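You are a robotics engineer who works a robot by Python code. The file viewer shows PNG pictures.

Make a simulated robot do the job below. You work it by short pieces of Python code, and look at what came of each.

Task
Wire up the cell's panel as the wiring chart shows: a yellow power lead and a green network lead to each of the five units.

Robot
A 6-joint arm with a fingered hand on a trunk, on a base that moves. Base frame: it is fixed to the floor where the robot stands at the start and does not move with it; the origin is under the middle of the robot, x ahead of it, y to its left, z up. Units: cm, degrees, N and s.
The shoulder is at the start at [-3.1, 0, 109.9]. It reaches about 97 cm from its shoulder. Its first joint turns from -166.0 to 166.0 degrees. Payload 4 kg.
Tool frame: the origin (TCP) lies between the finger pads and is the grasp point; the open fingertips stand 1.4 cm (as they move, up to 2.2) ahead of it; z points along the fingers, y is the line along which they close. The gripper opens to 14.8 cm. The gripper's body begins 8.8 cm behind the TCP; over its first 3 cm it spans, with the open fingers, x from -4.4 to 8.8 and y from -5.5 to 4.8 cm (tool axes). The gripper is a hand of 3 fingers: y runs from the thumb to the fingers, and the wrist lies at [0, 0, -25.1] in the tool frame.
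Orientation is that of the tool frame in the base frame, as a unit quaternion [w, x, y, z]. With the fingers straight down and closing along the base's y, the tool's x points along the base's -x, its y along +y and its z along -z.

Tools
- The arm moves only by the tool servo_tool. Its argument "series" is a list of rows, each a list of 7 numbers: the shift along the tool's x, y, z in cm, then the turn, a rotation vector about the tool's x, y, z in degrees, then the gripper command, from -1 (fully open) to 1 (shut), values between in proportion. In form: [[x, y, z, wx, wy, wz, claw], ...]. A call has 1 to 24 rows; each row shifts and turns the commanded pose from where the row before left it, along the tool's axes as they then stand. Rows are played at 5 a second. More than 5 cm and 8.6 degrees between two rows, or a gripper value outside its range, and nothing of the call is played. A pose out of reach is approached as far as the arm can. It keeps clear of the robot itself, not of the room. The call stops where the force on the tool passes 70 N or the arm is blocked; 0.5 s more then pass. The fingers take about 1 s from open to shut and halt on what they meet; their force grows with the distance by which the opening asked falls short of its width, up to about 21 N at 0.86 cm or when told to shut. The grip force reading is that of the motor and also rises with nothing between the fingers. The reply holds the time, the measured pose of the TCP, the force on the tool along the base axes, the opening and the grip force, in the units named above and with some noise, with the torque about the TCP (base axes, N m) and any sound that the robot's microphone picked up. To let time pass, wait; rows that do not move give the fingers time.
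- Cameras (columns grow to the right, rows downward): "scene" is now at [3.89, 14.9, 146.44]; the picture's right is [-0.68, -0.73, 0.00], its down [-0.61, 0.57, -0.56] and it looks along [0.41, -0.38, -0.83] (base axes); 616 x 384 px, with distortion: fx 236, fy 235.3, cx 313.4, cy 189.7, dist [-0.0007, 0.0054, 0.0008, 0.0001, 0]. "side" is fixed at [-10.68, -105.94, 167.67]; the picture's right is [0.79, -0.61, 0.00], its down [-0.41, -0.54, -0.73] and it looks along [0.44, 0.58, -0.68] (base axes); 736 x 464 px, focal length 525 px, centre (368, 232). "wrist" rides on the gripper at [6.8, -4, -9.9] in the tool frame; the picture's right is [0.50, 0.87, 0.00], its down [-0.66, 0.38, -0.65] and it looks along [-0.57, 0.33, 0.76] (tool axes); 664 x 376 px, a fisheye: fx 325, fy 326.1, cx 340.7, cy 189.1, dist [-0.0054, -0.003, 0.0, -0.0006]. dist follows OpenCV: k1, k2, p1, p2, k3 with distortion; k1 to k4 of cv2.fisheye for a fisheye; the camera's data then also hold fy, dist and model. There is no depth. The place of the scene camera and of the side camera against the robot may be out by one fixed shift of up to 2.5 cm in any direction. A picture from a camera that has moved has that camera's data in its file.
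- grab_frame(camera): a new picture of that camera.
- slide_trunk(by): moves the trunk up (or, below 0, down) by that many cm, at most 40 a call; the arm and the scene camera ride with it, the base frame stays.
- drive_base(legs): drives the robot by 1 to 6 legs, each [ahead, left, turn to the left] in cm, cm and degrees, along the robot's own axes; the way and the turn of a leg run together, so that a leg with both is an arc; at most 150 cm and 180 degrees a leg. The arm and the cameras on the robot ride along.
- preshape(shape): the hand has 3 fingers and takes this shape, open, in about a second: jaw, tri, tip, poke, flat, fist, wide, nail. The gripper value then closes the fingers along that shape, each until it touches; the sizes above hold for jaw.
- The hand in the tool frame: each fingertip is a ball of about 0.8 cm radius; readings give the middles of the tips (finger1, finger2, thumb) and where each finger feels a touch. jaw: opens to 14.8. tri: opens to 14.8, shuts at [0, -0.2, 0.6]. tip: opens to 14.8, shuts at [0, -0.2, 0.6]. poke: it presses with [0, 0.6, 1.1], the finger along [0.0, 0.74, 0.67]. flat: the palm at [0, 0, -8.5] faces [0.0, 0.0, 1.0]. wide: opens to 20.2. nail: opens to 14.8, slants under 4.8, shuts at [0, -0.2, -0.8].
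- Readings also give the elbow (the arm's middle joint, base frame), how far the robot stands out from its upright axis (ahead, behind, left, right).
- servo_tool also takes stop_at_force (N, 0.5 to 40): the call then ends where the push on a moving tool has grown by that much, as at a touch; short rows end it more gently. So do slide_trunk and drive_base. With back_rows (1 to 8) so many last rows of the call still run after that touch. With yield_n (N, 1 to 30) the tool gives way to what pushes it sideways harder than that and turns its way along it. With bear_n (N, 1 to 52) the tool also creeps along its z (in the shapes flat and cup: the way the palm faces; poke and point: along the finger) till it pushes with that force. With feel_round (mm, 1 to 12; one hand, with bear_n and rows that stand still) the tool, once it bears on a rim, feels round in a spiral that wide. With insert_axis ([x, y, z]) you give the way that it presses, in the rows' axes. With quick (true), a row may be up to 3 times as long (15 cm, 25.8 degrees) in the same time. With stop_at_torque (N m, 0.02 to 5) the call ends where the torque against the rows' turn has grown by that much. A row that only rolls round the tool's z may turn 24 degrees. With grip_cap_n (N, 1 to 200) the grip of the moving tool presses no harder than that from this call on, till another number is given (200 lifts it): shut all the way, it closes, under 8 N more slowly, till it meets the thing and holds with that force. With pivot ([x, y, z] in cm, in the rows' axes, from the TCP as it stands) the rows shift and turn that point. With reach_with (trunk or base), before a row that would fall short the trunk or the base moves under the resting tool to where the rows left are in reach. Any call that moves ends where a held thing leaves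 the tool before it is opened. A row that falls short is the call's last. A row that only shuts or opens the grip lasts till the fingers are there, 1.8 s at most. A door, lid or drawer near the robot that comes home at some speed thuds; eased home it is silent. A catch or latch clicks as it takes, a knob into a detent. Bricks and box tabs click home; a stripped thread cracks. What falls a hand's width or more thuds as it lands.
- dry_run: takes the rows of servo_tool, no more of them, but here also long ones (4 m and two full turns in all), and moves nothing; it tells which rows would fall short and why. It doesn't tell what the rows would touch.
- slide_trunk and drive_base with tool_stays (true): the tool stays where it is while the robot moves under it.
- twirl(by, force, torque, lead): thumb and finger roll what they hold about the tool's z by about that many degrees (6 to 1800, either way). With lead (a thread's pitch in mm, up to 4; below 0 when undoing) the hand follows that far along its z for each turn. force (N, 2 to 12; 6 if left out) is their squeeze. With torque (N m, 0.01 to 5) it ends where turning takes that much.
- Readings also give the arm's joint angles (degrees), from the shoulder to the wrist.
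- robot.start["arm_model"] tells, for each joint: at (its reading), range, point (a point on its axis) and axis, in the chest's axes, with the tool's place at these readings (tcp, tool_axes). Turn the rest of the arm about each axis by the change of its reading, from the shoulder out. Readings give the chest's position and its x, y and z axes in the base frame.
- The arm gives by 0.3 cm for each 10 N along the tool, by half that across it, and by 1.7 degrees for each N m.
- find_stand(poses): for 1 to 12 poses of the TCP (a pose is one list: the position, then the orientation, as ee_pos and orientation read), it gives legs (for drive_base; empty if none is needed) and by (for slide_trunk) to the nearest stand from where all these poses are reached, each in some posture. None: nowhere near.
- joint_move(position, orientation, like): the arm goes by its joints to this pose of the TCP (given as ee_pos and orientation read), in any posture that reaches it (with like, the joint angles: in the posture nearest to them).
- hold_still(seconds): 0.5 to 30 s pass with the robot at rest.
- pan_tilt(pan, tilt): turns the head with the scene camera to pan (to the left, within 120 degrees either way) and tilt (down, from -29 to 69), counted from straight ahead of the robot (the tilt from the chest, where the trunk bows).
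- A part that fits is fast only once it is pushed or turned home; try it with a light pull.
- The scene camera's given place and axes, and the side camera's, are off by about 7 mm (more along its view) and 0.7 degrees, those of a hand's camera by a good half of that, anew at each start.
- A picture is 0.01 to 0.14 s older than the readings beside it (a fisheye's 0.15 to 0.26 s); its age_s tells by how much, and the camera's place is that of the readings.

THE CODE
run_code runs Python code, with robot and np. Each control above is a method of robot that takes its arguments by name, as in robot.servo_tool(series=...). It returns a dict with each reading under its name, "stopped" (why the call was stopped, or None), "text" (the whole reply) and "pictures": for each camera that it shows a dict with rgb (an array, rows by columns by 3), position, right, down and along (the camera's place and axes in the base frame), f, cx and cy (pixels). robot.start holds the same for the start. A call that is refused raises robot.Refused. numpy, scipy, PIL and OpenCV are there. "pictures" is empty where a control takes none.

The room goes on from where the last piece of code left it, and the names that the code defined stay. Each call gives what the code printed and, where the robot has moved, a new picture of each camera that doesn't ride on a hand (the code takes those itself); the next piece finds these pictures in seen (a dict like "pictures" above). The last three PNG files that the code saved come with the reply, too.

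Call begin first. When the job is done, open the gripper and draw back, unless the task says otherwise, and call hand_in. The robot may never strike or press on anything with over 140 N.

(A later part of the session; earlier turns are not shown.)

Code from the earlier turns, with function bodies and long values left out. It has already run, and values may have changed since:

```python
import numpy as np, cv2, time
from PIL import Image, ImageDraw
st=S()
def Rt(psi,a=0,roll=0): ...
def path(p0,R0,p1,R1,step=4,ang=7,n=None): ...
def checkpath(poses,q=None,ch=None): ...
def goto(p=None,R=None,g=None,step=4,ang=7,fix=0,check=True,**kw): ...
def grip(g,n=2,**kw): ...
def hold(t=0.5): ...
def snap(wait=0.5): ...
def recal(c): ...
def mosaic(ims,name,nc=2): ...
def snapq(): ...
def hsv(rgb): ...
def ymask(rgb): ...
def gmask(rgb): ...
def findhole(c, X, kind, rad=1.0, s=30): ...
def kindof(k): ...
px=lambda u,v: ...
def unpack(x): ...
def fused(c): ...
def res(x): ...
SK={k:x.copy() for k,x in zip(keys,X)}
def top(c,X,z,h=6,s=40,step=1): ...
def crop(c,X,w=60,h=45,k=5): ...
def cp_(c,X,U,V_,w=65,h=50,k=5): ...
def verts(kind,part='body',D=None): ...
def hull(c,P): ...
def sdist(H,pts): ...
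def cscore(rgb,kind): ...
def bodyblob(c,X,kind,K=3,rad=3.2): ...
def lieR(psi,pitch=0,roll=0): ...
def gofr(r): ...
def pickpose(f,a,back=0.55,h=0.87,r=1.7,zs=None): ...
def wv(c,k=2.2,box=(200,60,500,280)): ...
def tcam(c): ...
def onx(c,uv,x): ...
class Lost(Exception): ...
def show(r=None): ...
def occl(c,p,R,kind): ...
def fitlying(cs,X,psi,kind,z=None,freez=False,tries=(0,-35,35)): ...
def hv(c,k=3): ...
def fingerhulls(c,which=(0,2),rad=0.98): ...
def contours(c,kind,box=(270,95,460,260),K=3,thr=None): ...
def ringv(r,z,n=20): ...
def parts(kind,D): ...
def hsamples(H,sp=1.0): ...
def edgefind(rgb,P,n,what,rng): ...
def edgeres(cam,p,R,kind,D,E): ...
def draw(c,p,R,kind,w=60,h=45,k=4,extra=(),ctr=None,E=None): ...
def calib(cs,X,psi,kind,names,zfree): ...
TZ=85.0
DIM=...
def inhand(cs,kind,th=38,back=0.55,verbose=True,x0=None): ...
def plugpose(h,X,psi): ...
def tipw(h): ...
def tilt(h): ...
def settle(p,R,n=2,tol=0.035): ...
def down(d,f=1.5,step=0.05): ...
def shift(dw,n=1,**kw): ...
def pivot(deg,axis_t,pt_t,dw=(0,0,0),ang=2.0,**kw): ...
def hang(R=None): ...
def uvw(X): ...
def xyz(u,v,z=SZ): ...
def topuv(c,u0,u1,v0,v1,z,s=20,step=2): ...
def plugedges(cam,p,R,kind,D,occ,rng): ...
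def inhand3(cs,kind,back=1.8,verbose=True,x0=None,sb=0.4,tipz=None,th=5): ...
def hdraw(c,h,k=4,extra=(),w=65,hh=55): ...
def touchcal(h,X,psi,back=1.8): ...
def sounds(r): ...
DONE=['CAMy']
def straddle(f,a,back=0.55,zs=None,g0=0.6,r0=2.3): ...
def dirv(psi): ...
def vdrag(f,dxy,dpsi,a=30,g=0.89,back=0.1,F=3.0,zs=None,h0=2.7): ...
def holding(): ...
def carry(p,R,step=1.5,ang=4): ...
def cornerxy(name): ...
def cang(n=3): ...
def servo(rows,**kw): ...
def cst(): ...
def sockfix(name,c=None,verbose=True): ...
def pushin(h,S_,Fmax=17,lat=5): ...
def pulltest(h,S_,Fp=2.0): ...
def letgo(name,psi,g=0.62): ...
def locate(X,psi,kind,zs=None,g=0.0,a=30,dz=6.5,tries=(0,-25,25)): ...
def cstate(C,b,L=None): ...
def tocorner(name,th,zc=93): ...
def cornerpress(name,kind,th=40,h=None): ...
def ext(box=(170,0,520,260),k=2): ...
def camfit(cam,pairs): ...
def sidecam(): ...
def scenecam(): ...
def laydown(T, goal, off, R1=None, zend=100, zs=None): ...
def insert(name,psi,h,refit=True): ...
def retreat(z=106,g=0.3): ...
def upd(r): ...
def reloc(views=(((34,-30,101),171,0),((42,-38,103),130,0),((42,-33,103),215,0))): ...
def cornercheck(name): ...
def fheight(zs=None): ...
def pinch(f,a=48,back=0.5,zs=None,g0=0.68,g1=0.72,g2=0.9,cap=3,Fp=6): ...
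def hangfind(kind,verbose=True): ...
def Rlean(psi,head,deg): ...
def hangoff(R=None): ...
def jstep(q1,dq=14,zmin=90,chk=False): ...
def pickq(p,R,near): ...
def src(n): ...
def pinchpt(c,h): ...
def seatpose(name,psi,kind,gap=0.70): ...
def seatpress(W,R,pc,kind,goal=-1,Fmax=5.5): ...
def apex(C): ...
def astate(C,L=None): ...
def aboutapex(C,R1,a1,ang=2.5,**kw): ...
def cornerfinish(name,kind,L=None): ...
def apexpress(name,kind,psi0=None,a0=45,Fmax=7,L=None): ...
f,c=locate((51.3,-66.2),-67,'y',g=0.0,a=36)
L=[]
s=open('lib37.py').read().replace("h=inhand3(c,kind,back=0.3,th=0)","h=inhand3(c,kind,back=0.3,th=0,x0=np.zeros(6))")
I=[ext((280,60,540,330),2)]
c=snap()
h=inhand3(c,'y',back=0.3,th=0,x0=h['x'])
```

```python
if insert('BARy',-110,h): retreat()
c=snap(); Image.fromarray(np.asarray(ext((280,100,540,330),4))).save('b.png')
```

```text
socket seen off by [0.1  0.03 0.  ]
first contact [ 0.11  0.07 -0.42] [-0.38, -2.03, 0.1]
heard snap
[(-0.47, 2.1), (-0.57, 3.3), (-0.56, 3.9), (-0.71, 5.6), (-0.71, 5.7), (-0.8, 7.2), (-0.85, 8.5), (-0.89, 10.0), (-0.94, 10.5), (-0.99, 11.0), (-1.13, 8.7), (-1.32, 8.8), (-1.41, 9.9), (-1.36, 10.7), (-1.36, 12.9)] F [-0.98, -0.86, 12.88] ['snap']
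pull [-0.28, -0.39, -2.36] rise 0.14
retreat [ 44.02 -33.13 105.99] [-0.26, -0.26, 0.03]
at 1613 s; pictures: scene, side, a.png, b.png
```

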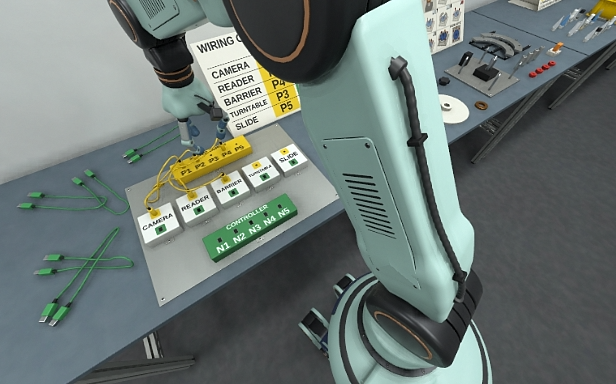

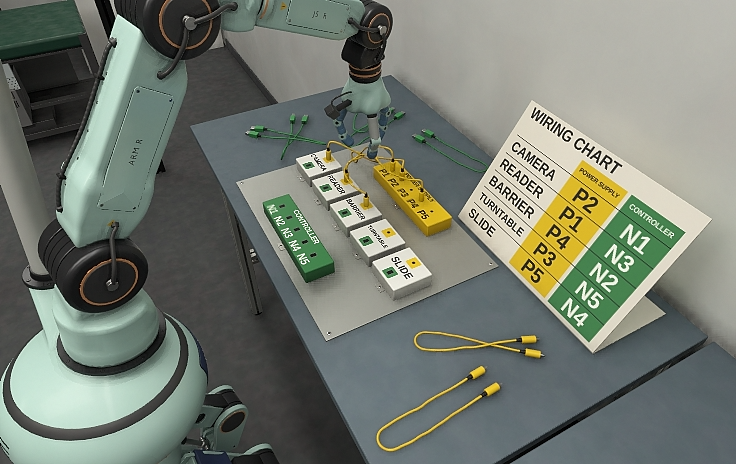

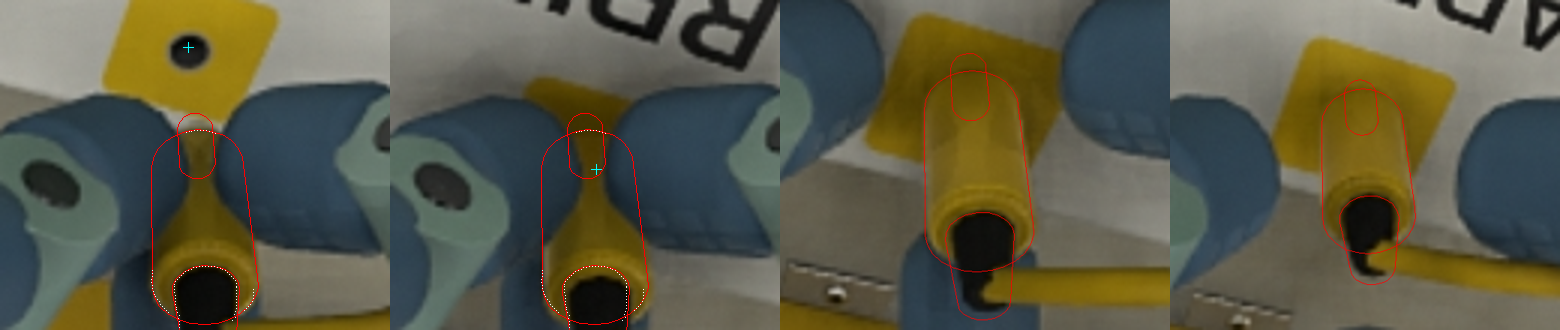

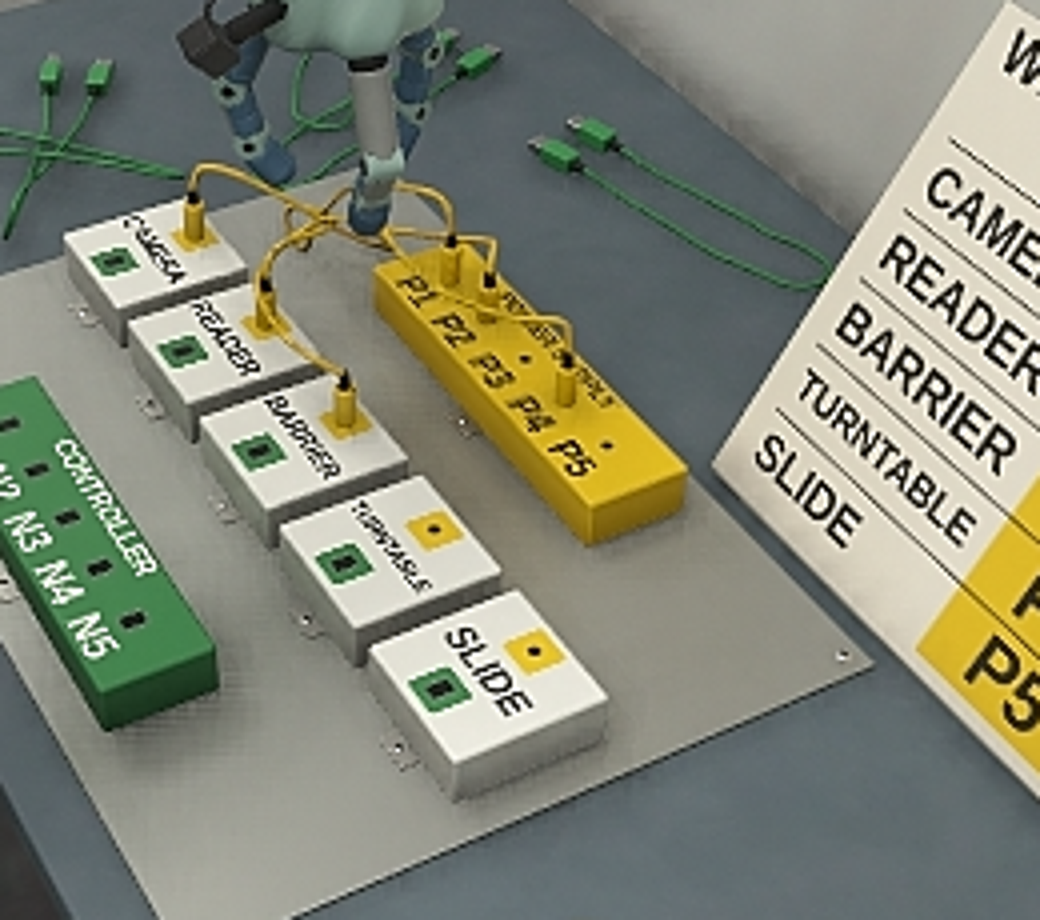

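```python
goto((41,-55,108),Rt(-110,10)); goto((42,-76,98),Rt(-100,25),g=-0.6); c=snap(); print(st.q)
mosaic([top(c,(41,-77),TZ+0.5,13,32,2)],'a.png',1)
```

```text
[ 27.3  36.2   0.   75.2 -24.2  55.8 -93.9]
at 1617 s; pictures: scene, side, a.png
```

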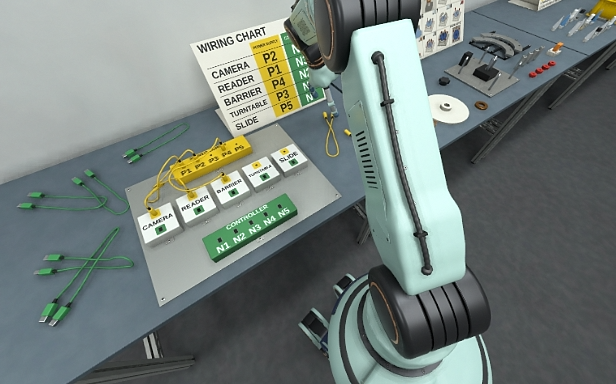

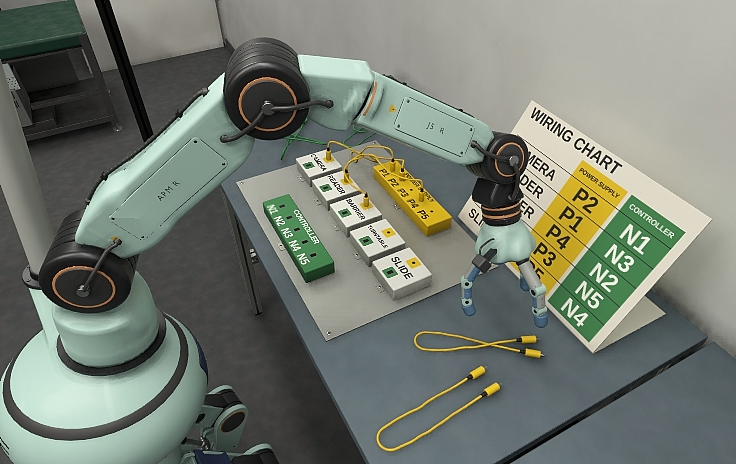

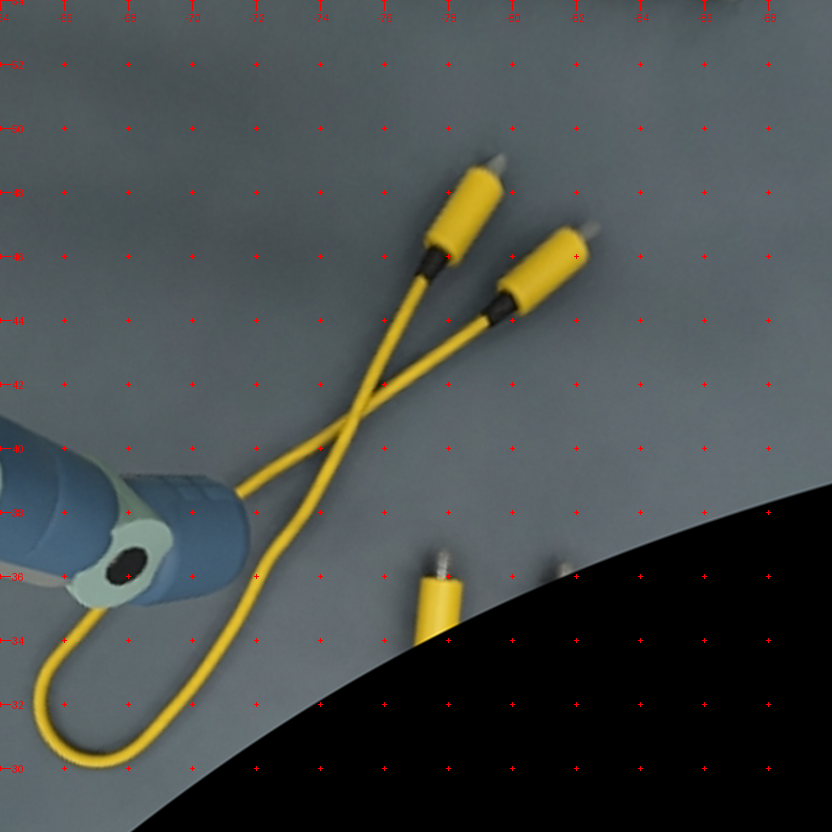

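```python
fC=fitlying(c,(47.3,-78.4),-33,'y',tries=(0,)); fD=fitlying(c,(45.6,-81),-50,'y',tries=(0,)); print(fC['x'],fC['err'],fD['x'],fD['err'])
C=cornerxy('SLI_BR')[0]
for ps_ in (-33,-42,-50):
  for a in (38,42,46):
    f2=dict(fC); f2['psi']=ps_; p,R=pickpose(f2,a,0.45,r=1.98)
    q=checkpath(path(st.p,st.R,p+[0,0,3],R,1,2)); q1=checkpath(path(p+[0,0,3],R,p,R,.5,2),q[2]); q2=checkpath(path(p,R,p+[0,0,5],R,.5,2),q1[2]); R2=Rt(-54,35)
    q3=checkpath(path(p+[0,0,5],R,C-R2@[0,2.9,2.3],R2,.8,3),q2[2])
    print(ps_,a,[(round(x[0]),round(x[1])) for x in(q,q1,q2,q3)],np.round(q1[2]),np.round(q3[2]))
```

```text
[ 47.14 -78.44 -33.16  85.65   0.     0.  ] 0.1256858249570787 [ 45.43 -80.88 -50.16  85.65   0.     0.  ] 0.12906014090042062
-33 38 [(-71, 19), (-101, 6), (-96, 5), (-53, 24)] [  35.   42.    0.   94.   95.    5. -273.] [ 11.  23.   0. 114. -73.  22. -70.]
-33 42 [(-999, 999), (28, 41), (30, 5), (-78, 22)] [  35.   41.    0.   97.  -34.   -9. -144.] [  11.   23.    0.  114.  107.  -23. -250.]
-33 46 [(-40, 20), (-39, 1), (-46, 2), (-40, 8)] [  35.   41.    0.  100. -199.   15.   21.] [ 11.  23.   0. 114. -73.  22. -70.]
-42 38 [(31, 8), (35, 12), (20, 11), (28, 9)] [ 33.  41.   0.  93. -75.   2. -94.] [ 11.  23.   0. 114. -73.  22. -70.]
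-42 42 [(25, 22), (10, 4), (11, 8), (33, 4)] [  32.   41.    0.   96. -154.    7.  -15.] [ 11.  23.   0. 114. -73.  22. -70.]
-42 46 [(5, 12), (1, 1), (2, 1), (14, 5)] [  32.   41.    0.   99. -163.   14.   -6.] [ 11.  23.   0. 114. -73.  22. -70.]
-50 38 [(55, 3), (55, 3), (55, 3), (33, 3)] [ 30.  42.   0.  92. -72.   9. -90.] [ 11.  23.   0. 114. -73.  22. -70.]
-50 42 [(52, 9), (52, 3), (52, 3), (33, 1)] [  30.   42.    0.   95. -110.   11.  -51.] [ 11.  23.   0. 114. -73.  22. -70.]
-50 46 [(41, 9), (33, 2), (34, 2), (33, 2)] [  29.   42.    0.   98. -131.   16.  -30.] [ 11.  23.   0. 114. -73.  22. -70.]
at 1617 s; pictures: none, as the robot has not moved
```

```python
f=dict(fC); f['psi']=-42; goto((47,-78.4,TZ+7),Rt(-42,26),g=0.6); print(st.q)
L=vdrag(f,(1.2,2.2),-10,a=26); print(st.q)
f,c=locate((48.2,-76.4),-48,'y',g=0.0,a=30); print(st.q)
mosaic([top(c,f['p']+[-2,0,0],TZ+0.5,8,40,2)],'a.png',1); mosaic(L,'b.png',2)
```

```text
Traceback (most recent call last):
  File "code132", line 1, in <module>
    f=dict(fC); f['psi']=-42; goto((47,-78.4,TZ+7),Rt(-42,26),g=0.6); print(st.q)
                              ~~~~^^^^^^^^^^^^^^^^^^^^^^^^^^^^^^^^^^
Exception: path infeasible m=-0.3 jump=13.1 q=[  33.94   39.08    0.     81.92    2.08   26.07 -172.34]
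at 1617 s; pictures: none, as the robot has not moved
```

```python
f=dict(fC); f['psi']=-48; goto((47,-78.4,TZ+7),Rt(-48,28),g=0.6); print(st.q)
L=vdrag(f,(1.2,2.2),-4,a=28); print(st.q)
f,c=locate((48.2,-76.4),-50,'y',g=0.0,a=30); print(st.q)
mosaic([top(c,f['p']+[-2,0,0],TZ+0.5,8,40,2)],'a.png',1); mosaic(L,'b.png',2)
```

```text
[  32.5   38.5    0.    83.6   -8.3   23.7 -156.3]
p [ 47.42 -78.49  87.24] F [-0.27, -0.25, 4.75] w 0.77 gf 0.0 tips [[1.06, 0.65, 0.68], [-1.08, 0.63, 0.64], [-0.01, -1.23, 0.6]] {'touch': [[0.57, 0.87, 0.88], [-0.54, 0.75, 1.07], None]} 
finger height 1.43
p [ 48.54 -76.41  87.23] F [-0.45, -1.35, 3.21] w 0.78 gf 0.1 tips [[1.11, 0.56, 0.6], [-1.08, 0.63, 0.64], [-0.01, -1.23, 0.6]] {'touch': [[0.62, 0.93, 0.88], [-0.64, 0.69, 1.02], None]} 
[  29.2   39.9    0.    82.   -15.9   25.6 -143.5]
plug [ 49.25 -76.85 -27.55] err 0.20 0.44
[  29.4   38.6    0.    84.9  -17.7   21.9 -143. ]
at 1635 s; pictures: scene, side, a.png, b.png
```

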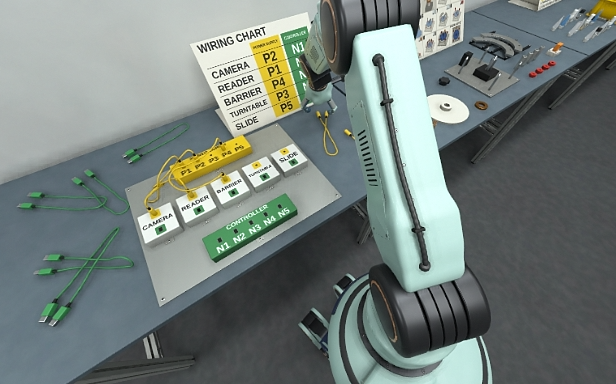

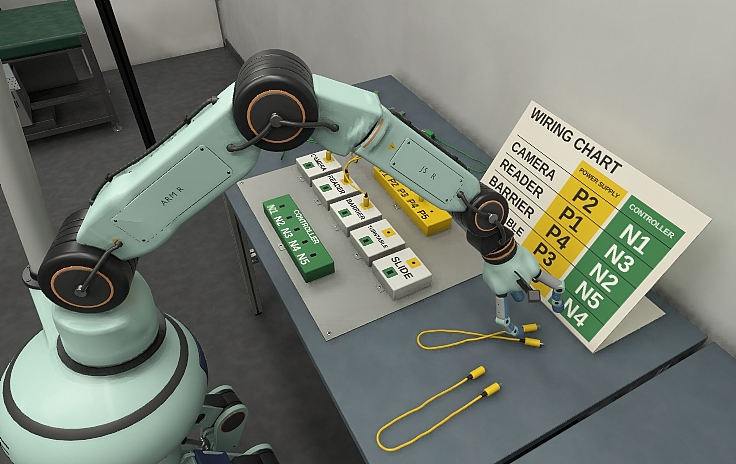

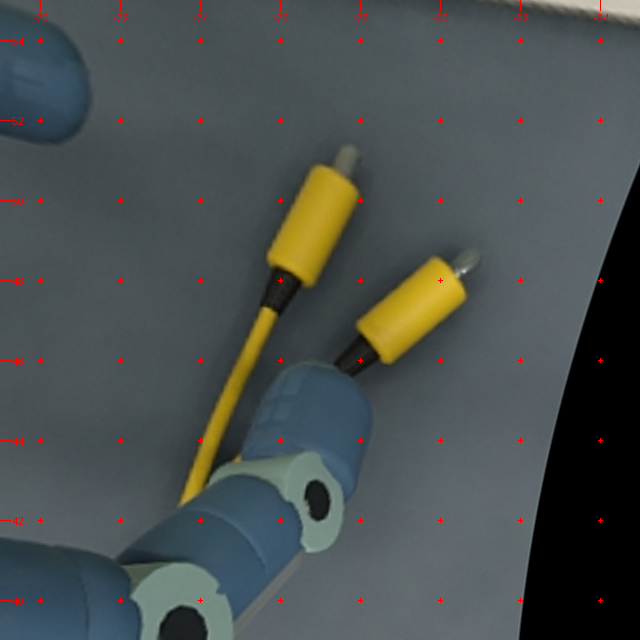

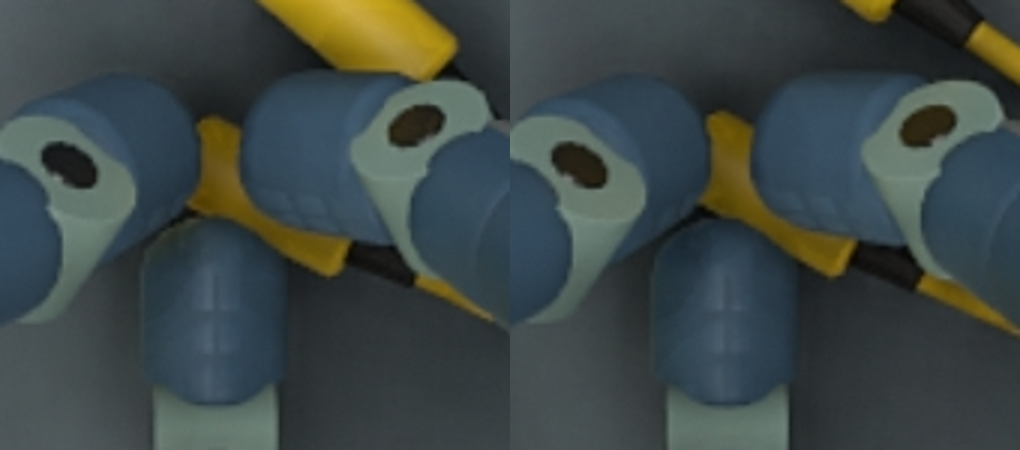

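```python
f2=dict(f); f2['psi']=-45; f2['p']=f['p']+dirv(45)*0.1
p,R=pickpose(f2,42,0.25,r=1.9); q=checkpath(path(st.p,st.R,p+[0,0,3],R,1,2)); print(q,checkpath(path(p+[0,0,3],R,p,R,.5,2),q[2]))
goto(p+[0,0,3],R,g=0.7,step=1,ang=2)
c=pinch(f2,42,back=0.25,g0=0.7,g1=0.72); h=inhand(c,'y',46); mosaic([hdraw(c,h,3,[],85,75)],'a.png',1); print(st.q)
```

```text
(np.float64(31.751696782372647), np.float64(22.873584330549704), array([ 28.88,  39.12,   0.  ,  93.47, -94.65,   7.5 , -70.26])) (np.float64(49.4989793456284), np.float64(3.7700886364213773), array([  28.64,   42.41,    0.  ,   93.1 , -114.5 ,    8.42,  -50.05]))
touch dz -0.03 0 [[1.22, 1.2, 1.48], None, None]
pressed 2 height 0.96 [0.09, -0.42, 4.6] [[1.26, 1.19, 1.5], [-1.3, 1.27, 1.56], None]
closed, height 0.90
p [ 49.27 -76.84  86.65] F [-0.01, 0.45, 1.53] w 1.92 gf 2.9 tips [[1.32, 0.64, 0.43], [-1.37, 0.57, 0.49], [-0.05, -1.48, 0.46]] {'touch': [[0.65, 0.83, 0.52], [-0.82, 0.67, 0.9], None]} 
contact angle 11.209969310966747
p [ 49.28 -76.81  88.26] F [0.16, -0.14, -0.1] w 1.89 gf 2.9 tips [[1.32, 0.64, 0.43], [-1.25, 0.62, 0.48], [-0.05, -1.48, 0.46]] {'touch': [[0.64, 0.76, 0.55], [-0.7, 0.72, 0.53], None]} 
inhand tip [-0.56 -1.01  2.25] ang [ 48.3 -13.6   0. ] fing [ 0.01 -0.25 -0.24] n [81, 27, 12] err 0.22
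[  28.7   40.9    0.    93.4 -105.7    8.1  -59.1]
at 1661 s; pictures: scene, side, a.png
```

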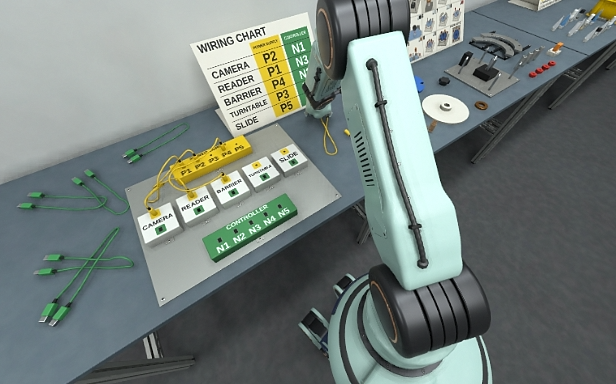

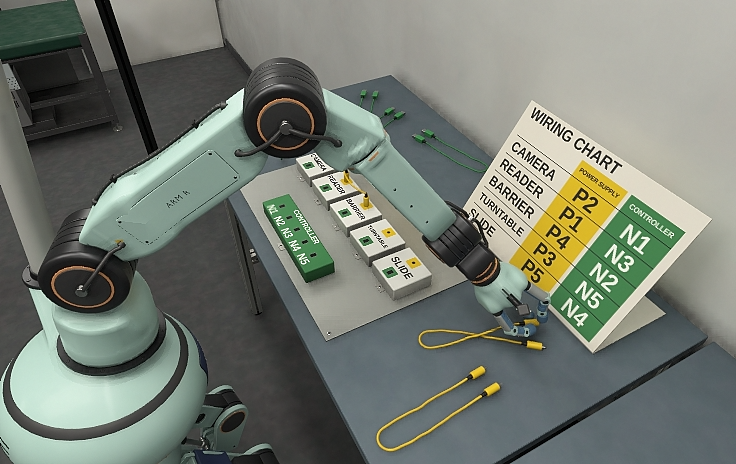

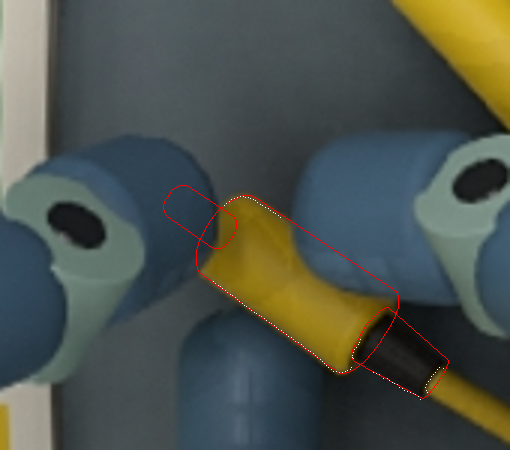

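```python
carry(st.p+[0,0,4.5],st.R,0.7,3); carry((46,-68,94),Rt(-48,40),0.7,2); print(cang(),st.q); L=[hv(snap(),2)]
try: h=apexpress('SLI_BR','y',-50,a0=40,L=L)
finally: Image.fromarray(np.asarray(ext((300,150,600,400),3))).save('b.png')
```

```text
12.127681684909277 [ 21.3  27.3   0.  106.7 -83.7  14.  -73.3]
inhand tip [-0.64 -1.14  2.11] ang [ 55.7 -14.7   0. ] fing [ 0.   -0.35 -0.22] n [80, 10, 9] err 0.22
apex [-0.03  1.55  0.77] Ftool [ 0.19 -1.12 -0.62] [True, True, False] 1.71 tips [1.21 0.5  0.52] [-0.02 -1.35  0.43]
apex [0.03 1.15 0.65] Ftool [ 1.29 -1.49 -0.59] [True, True, False] 1.71 tips [1.29 0.39 0.48] [-0.02 -1.35  0.43]
apex [0.04 0.96 0.39] Ftool [ 0.53 -0.98  0.02] [True, True, False] 1.71 tips [1.3  0.46 0.46] [-0.02 -1.35  0.43]
apex [-0.08  0.76  0.35] Ftool [ 0.4  -0.47 -0.1 ] [True, True, True] 1.52 tips [1.12 0.48 0.56] [-0.07 -1.48  0.46]
apex [0.05 0.49 0.33] Ftool [-0.23 -2.03  0.14] [True, True, True] 1.51 tips [1.   0.51 0.5 ] [-0.07 -1.48  0.46]
out -0.08 side 0.14 z 3.23 Fb 2.3 Fz 0.1 [True, True, True] 1.51
out -0.03 side 0.09 z 2.35 Fb 0.7 Fz 0.6 [True, True, True] 1.48
p [ 42.73 -59.08  94.2 ] F [0.39, 0.05, -0.49] w 1.29 gf 14.8 tips [[0.77, 0.44, 0.38], [-0.93, 0.58, 0.39], [0.02, -1.26, 0.54]] {'touch': [[0.42, 0.19, 0.31], [-0.68, 0.19, 0.51], [-0.08, -0.71, 0.57]]} 
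inhand3 tip [-0.55 -0.17  2.66] ang [ 2.5 -9.7 -0. ] fing [ 0.12 -0.01 -0.04] n [32, 53, 18] err 0.42
at 1698 s; pictures: scene, side, a.png, b.png
```

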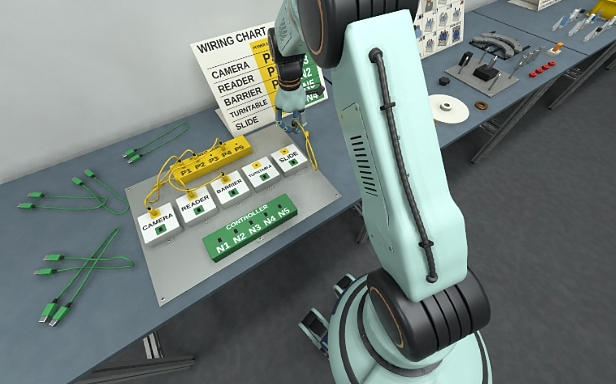

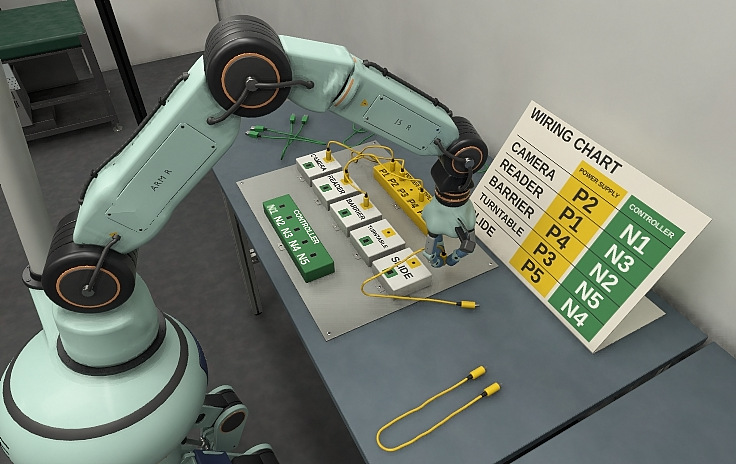

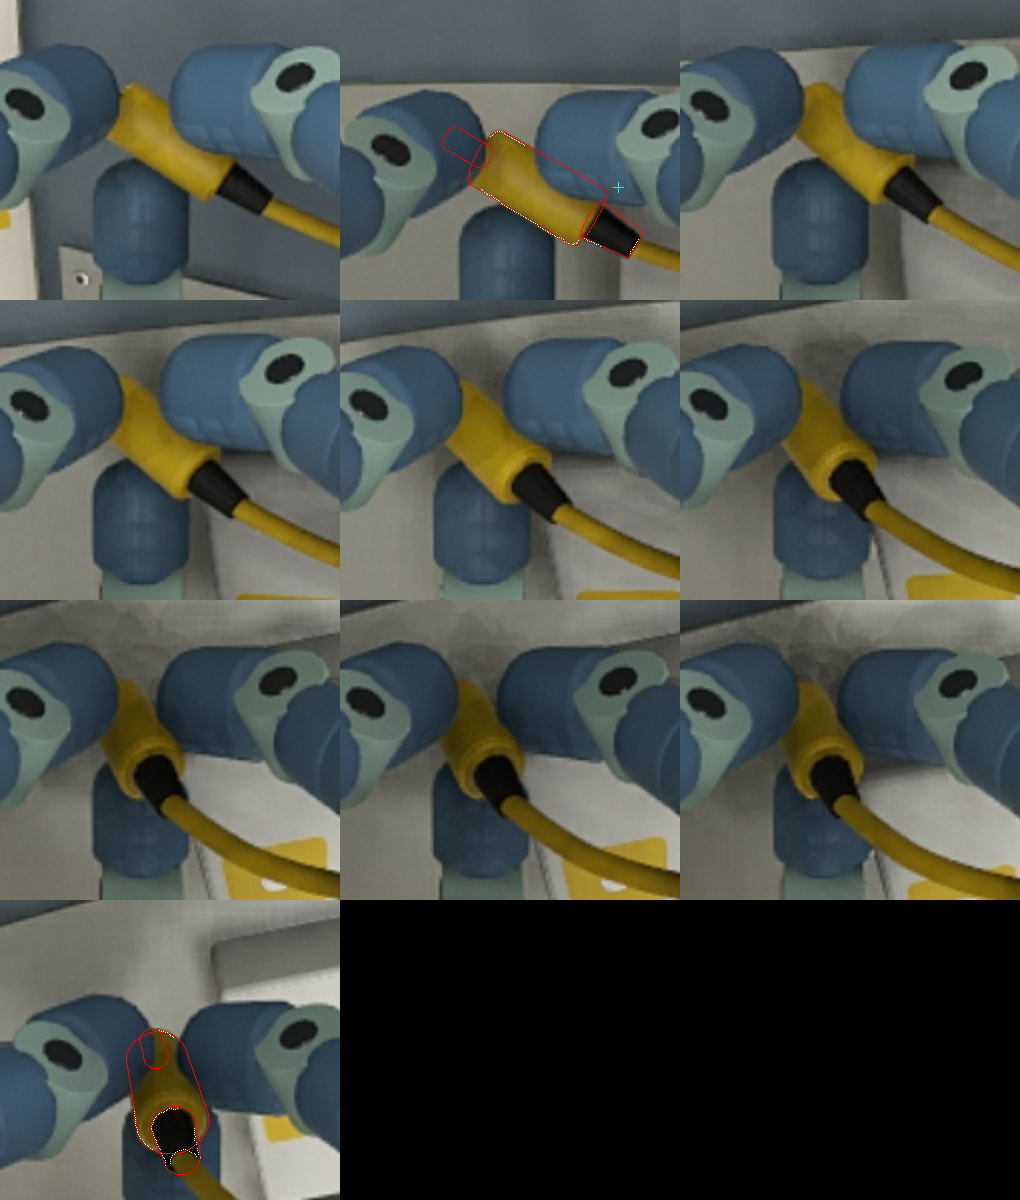

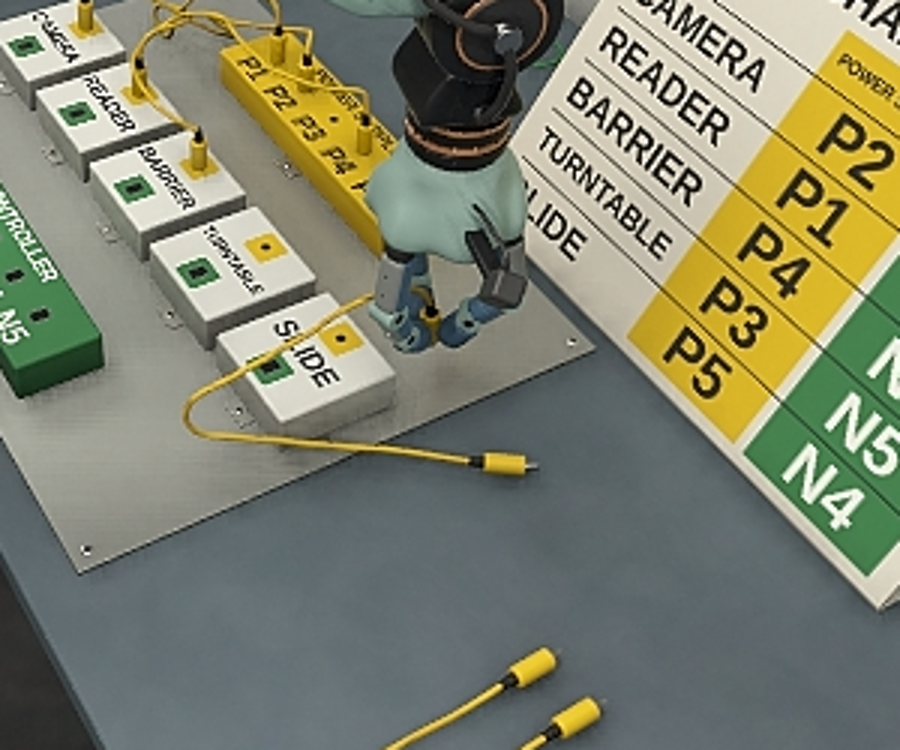

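```python
carry((39.5,-52,93.5),Rt(-70,0),1.0,4); c=snap(); show(); L=[hv(c,3)]
for k in range(2):
    grip(0.88,2,grip_cap_n=3); hold(); show(); grip(1.0,2,grip_cap_n=8); hold(); grip(1.0,2,grip_cap_n=21); c=snap(); show()
    h=inhand3(c,'y',back=0.2,th=0,x0=h['x']); L.append(hdraw(c,h,3,[],85,75))
    if st.r['gripper_force']>19.5: break
mosaic(L,'a.png',3)
```

```text
p [ 39.56 -51.94  93.45] F [-0.15, -0.02, -0.35] w 1.29 gf 14.5 tips [[0.77, 0.44, 0.38], [-0.93, 0.58, 0.39], [0.02, -1.26, 0.54]] {'touch': [[0.44, 0.22, 0.34], [-0.6, 0.35, 0.46], [-0.08, -0.85, 0.48]]} 
p [ 39.56 -51.94  93.45] F [-0.1, -0.05, -0.51] w 1.09 gf 3.5 tips [[1.0, 0.71, 0.48], [-1.15, 0.71, 0.64], [0.03, -1.48, 0.5]] {'touch': [[0.44, 0.34, 0.43], [-0.59, 0.27, 0.54], [-0.12, -0.8, 0.67]]} 
p [ 39.56 -51.94  93.45] F [0.09, -0.45, -0.28] w 0.98 gf 15.0 tips [[0.77, 0.51, 0.5], [-0.98, 0.72, 0.47], [0.03, -1.11, 0.55]] {'touch': [[0.4, 0.28, 0.4], [-0.56, 0.34, 0.51], [-0.11, -0.69, 0.63]]} 
inhand3 tip [-0.57 -0.12  2.97] ang [ 4.2 -5.7 -0. ] fing [ 0.26 -0.02 -0.27] n [27, 67, 16] err 0.57
p [ 39.56 -51.94  93.45] F [0.06, -0.11, -0.07] w 0.89 gf 0.1 tips [[1.05, 0.63, 0.54], [-1.19, 0.67, 0.57], [-0.03, -1.28, 0.63]] {'touch': [None, [-0.7, 0.35, 0.65], [-0.04, -0.62, 0.68]]} 
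p [ 39.56 -51.94  93.45] F [-0.41, 0.1, -0.31] w 0.76 gf 15.0 tips [[0.82, 0.5, 0.64], [-1.08, 0.67, 0.62], [-0.01, -1.11, 0.57]] {'touch': [[0.38, 0.29, 0.49], [-0.69, 0.35, 0.59], [-0.14, -0.67, 0.7]]} 
inhand3 tip [-0.5  -0.2   3.02] ang [ 7.4 -3.3 -0. ] fing [ 0.27 -0.09 -0.19] n [29, 67, 16] err 0.56
at 1708 s; pictures: scene, side, a.png
```

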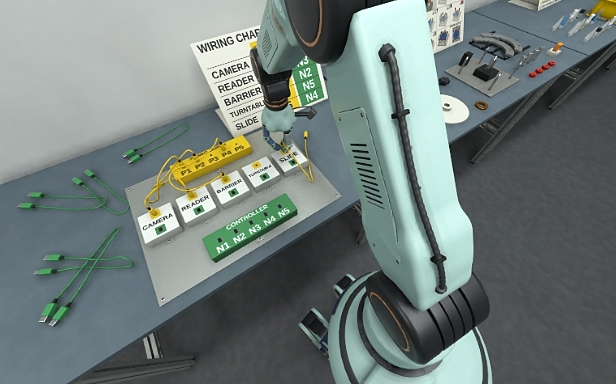

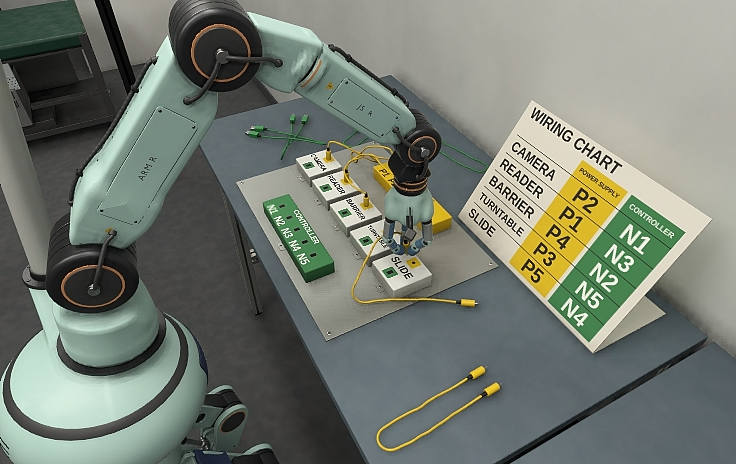

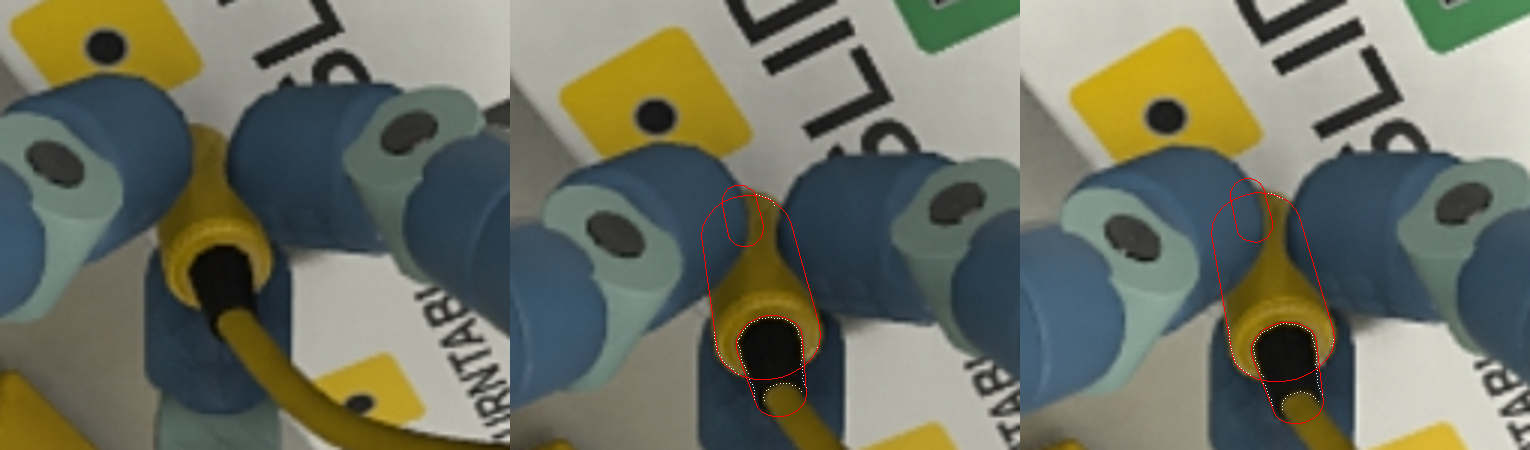

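```python
lib=r'''
def probe(h,S_,psi,rings=((0.28,6),(0.52,10)),zin=-0.2):
    offs=[np.zeros(3)]+[r*dirv(360*k/n) for r,n in rings for k in range(n)]
    for i,o in enumerate(offs):
        p,R=plugpose(h,S_+o+[0,0,0.3],psi); goto(p,R,step=0.6); settle(p,R,1 if i else 2,0.05)
        down(0.75,1.8,0.06); hold(); z=tipw(h)[2]-S_[2]+0.025*max(0,st.r['mean force'][2]); print('probe',o[:2],'z %.2f'%z,st.r['mean force'])
        if z<zin: return S_+o
        shift([0,0,0.35],2)
    return None
def insert(name,psi,h,cal=False,back=0.25):
    S_=SK[name].copy(); kind=kindof(name); L=[]
    try:
        p,R=plugpose(h,S_+[0,0,2.2],psi); carry(p,R,1.5,4); d,c=sockfix(name)
        if d is not None and np.linalg.norm(d)<0.35: S_=S_+0.7*d
        L.append(hdraw(c,h,3,[SK[name]]))
        if cal is not False:
            h,c=touchcal(h,S_+(dirv(81)*1.2 if cal is True else np.r_[cal,0]),psi,back); L.append(hdraw(c,h,3,[SK[name]])); st.h=h
            S2=probe(h,S_,psi)
            if S2 is None: print('HOLE NOT FOUND'); return False
            S_=S2
        else:
            p,R=plugpose(h,S_+[0,0,0.35],psi); goto(p,R,step=0.6); settle(p,R)
        ok,z=pushin(h,S_); L.append(hdraw(snap(),h,3,[S_]))
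        if not ok: print('NO SNAP'); return False
        if not pulltest(h,S_): print('PULL TEST FAILED'); return False
        L+=[x.resize((390,330)) for x in letgo(name,psi)]; DONE.append(name); return True
    finally: mosaic(L,'a.png',4)
def pushin(h,S_,Fmax=17,lat=5):
    st.heard=[]; log=[]; hold()
    if st.r['mean force'][2]<1.5: down(1.6,2.0,0.06); hold()
    z0=tipw(h)[2]-S_[2]; print('first contact',tipw(h)-S_,st.r['mean force'])
    for k in range(26):
        shift([0,0,-0.1]); hold(); F=st.r['mean force']; z=tipw(h)[2]-S_[2]; log.append((round(float(z),2),round(F[2],1)))
        if st.r.get('heard'): st.heard.append(st.r['heard'])
        if np.hypot(F[0],F[1])>1.5: shift(np.r_[F[0],F[1],0]*0.012)
        if F[2]>Fmax or np.hypot(F[0],F[1])>lat or (st.heard and F[2]>12) or z<-DIM[h['kind']]['pl']-0.9: break
        if k==2 and F[2]>7.5 and z>-0.3: print('on the rim'); break
    print(log,'F',F,st.heard); return bool(st.heard),z
'''
open('lib39.py','w').write(lib); exec(lib)
if insert('TURy',-70,h,cal=True): retreat()
Image.fromarray(np.asarray(ext((300,130,600,380),3))).save('b.png')
```

```text
socket not seen
touch dz -0.24 F 0.8
inhand3 tip [-0.3  -0.11  2.82] ang [ 4.2 -1.6  0. ] fing [ 0.17 -0.01 -0.01] n [28, 72, 16] err 0.66
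probe [0. 0.] z -0.11 [-0.24, 0.22, -0.04]
STOP: stopped in row 1: the held thing left the tool; the commanded pose is now the measured one
p [ 42.46 -43.35  91.87] F [-0.3, -0.2, -1.4] w 0.0 gf 0.1 tips [[0.46, 0.22, 0.54], [-0.78, 0.52, 0.76], [-0.01, -0.82, 0.78]] {} [stop]
Traceback (most recent call last):
  File "code137", line 41, in <module>
    if insert('TURy',-70,h,cal=True): retreat()
       ~~~~~~^^^^^^^^^^^^^^^^^^^^^^^
Lost: stopped in row 1: the held thing left the tool; the commanded pose is now the measured one
at 1728 s; pictures: scene, side, a.png
```

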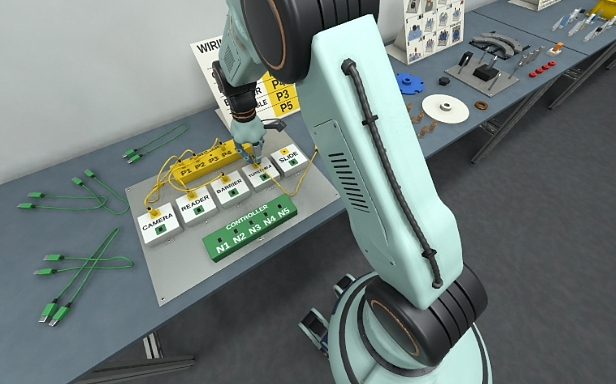

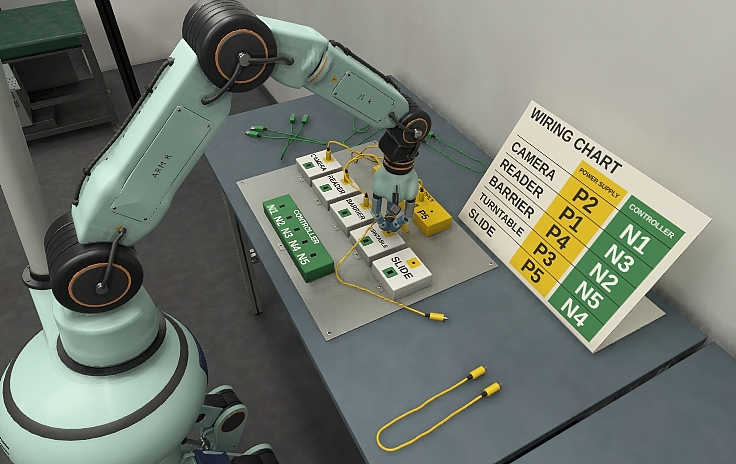

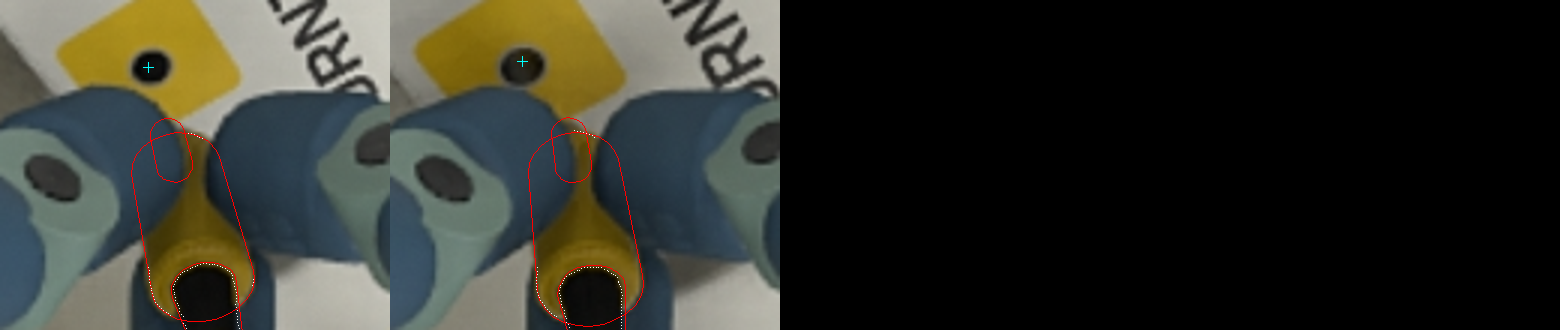

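```python
c=snap(); show(); Image.fromarray(c['rgb']).resize((1328,752)).save('a.png'); Image.fromarray(np.asarray(ext((330,170,450,290),7))).save('b.png')
```

```text
p [ 42.46 -43.35  91.87] F [-0.02, -0.12, -0.1] w 0.0 gf 20.9 tips [[0.38, 0.18, 0.76], [-0.54, 0.46, 0.8], [0.03, -0.45, 0.67]] {}
at 1732 s; pictures: scene, side, a.png, b.png
```

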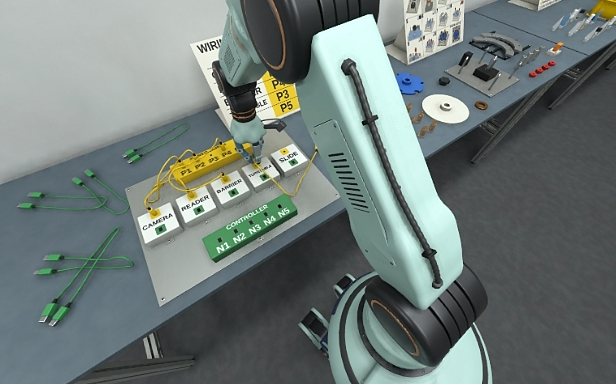

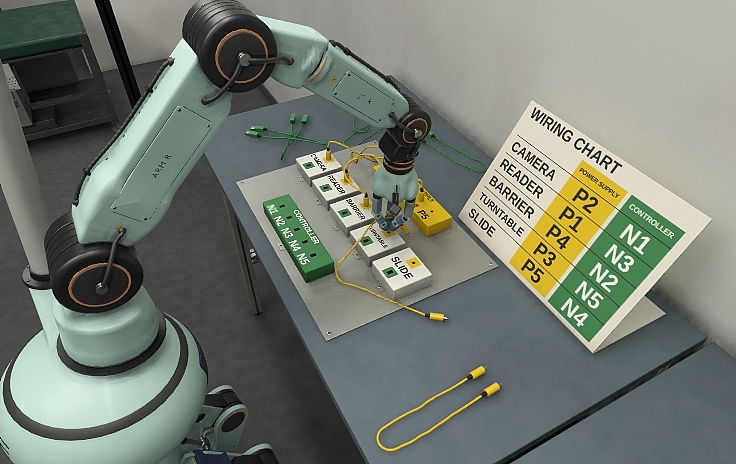

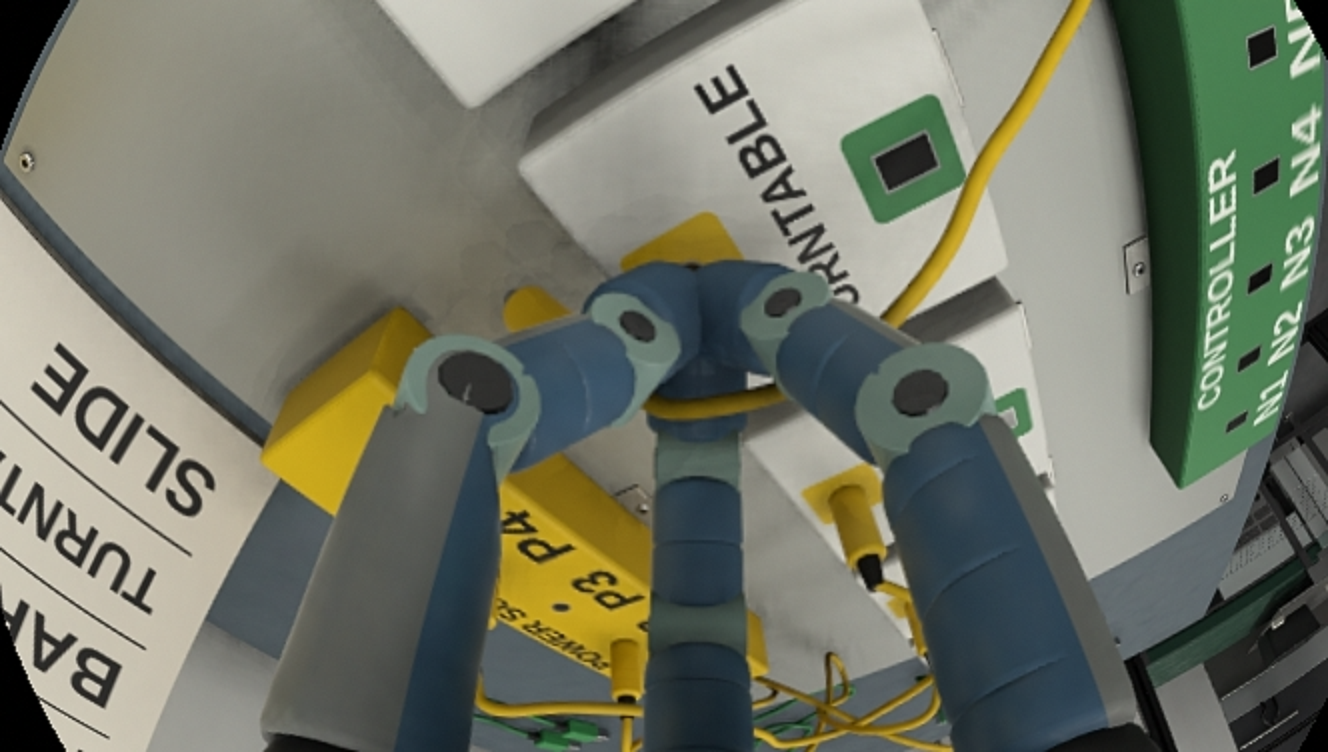

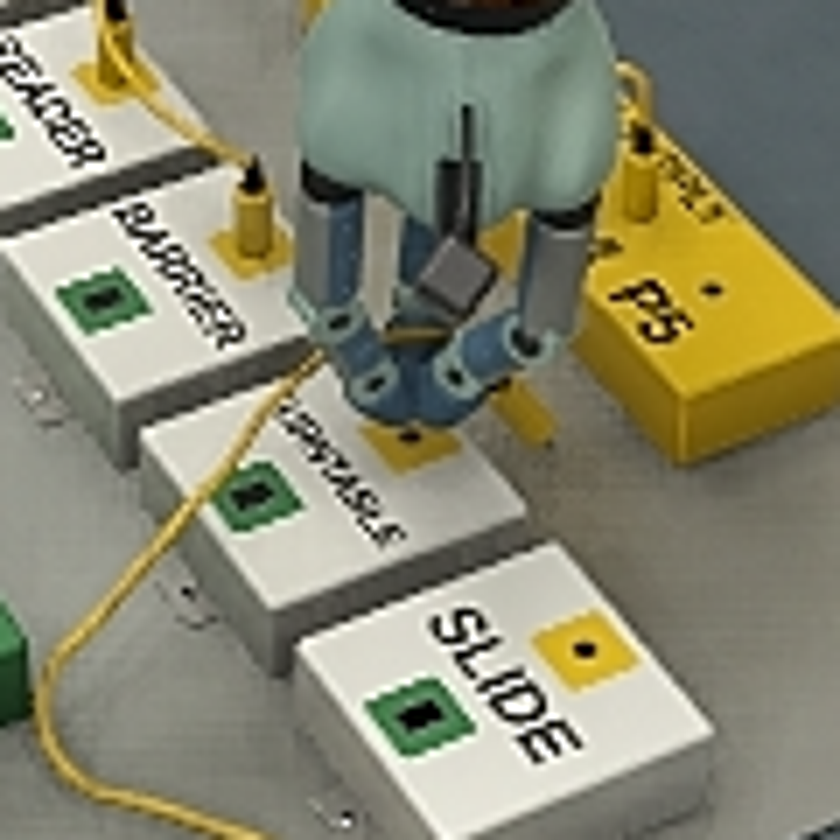

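```python
grip(0.98,1,grip_cap_n=3)
goto(st.p+[0,0,5],step=0.8); I=[ext((320,150,560,360),2)]
goto((45,-62,97),Rt(-115,0),step=0.8,ang=3); hold(1); I.append(ext((320,150,560,360),2)); mosaic(I,'b.png',2)
c=snap(); Image.fromarray(c['rgb']).save('a.png')
```

```text
at 1748 s; pictures: scene, side, b.png, a.png
```

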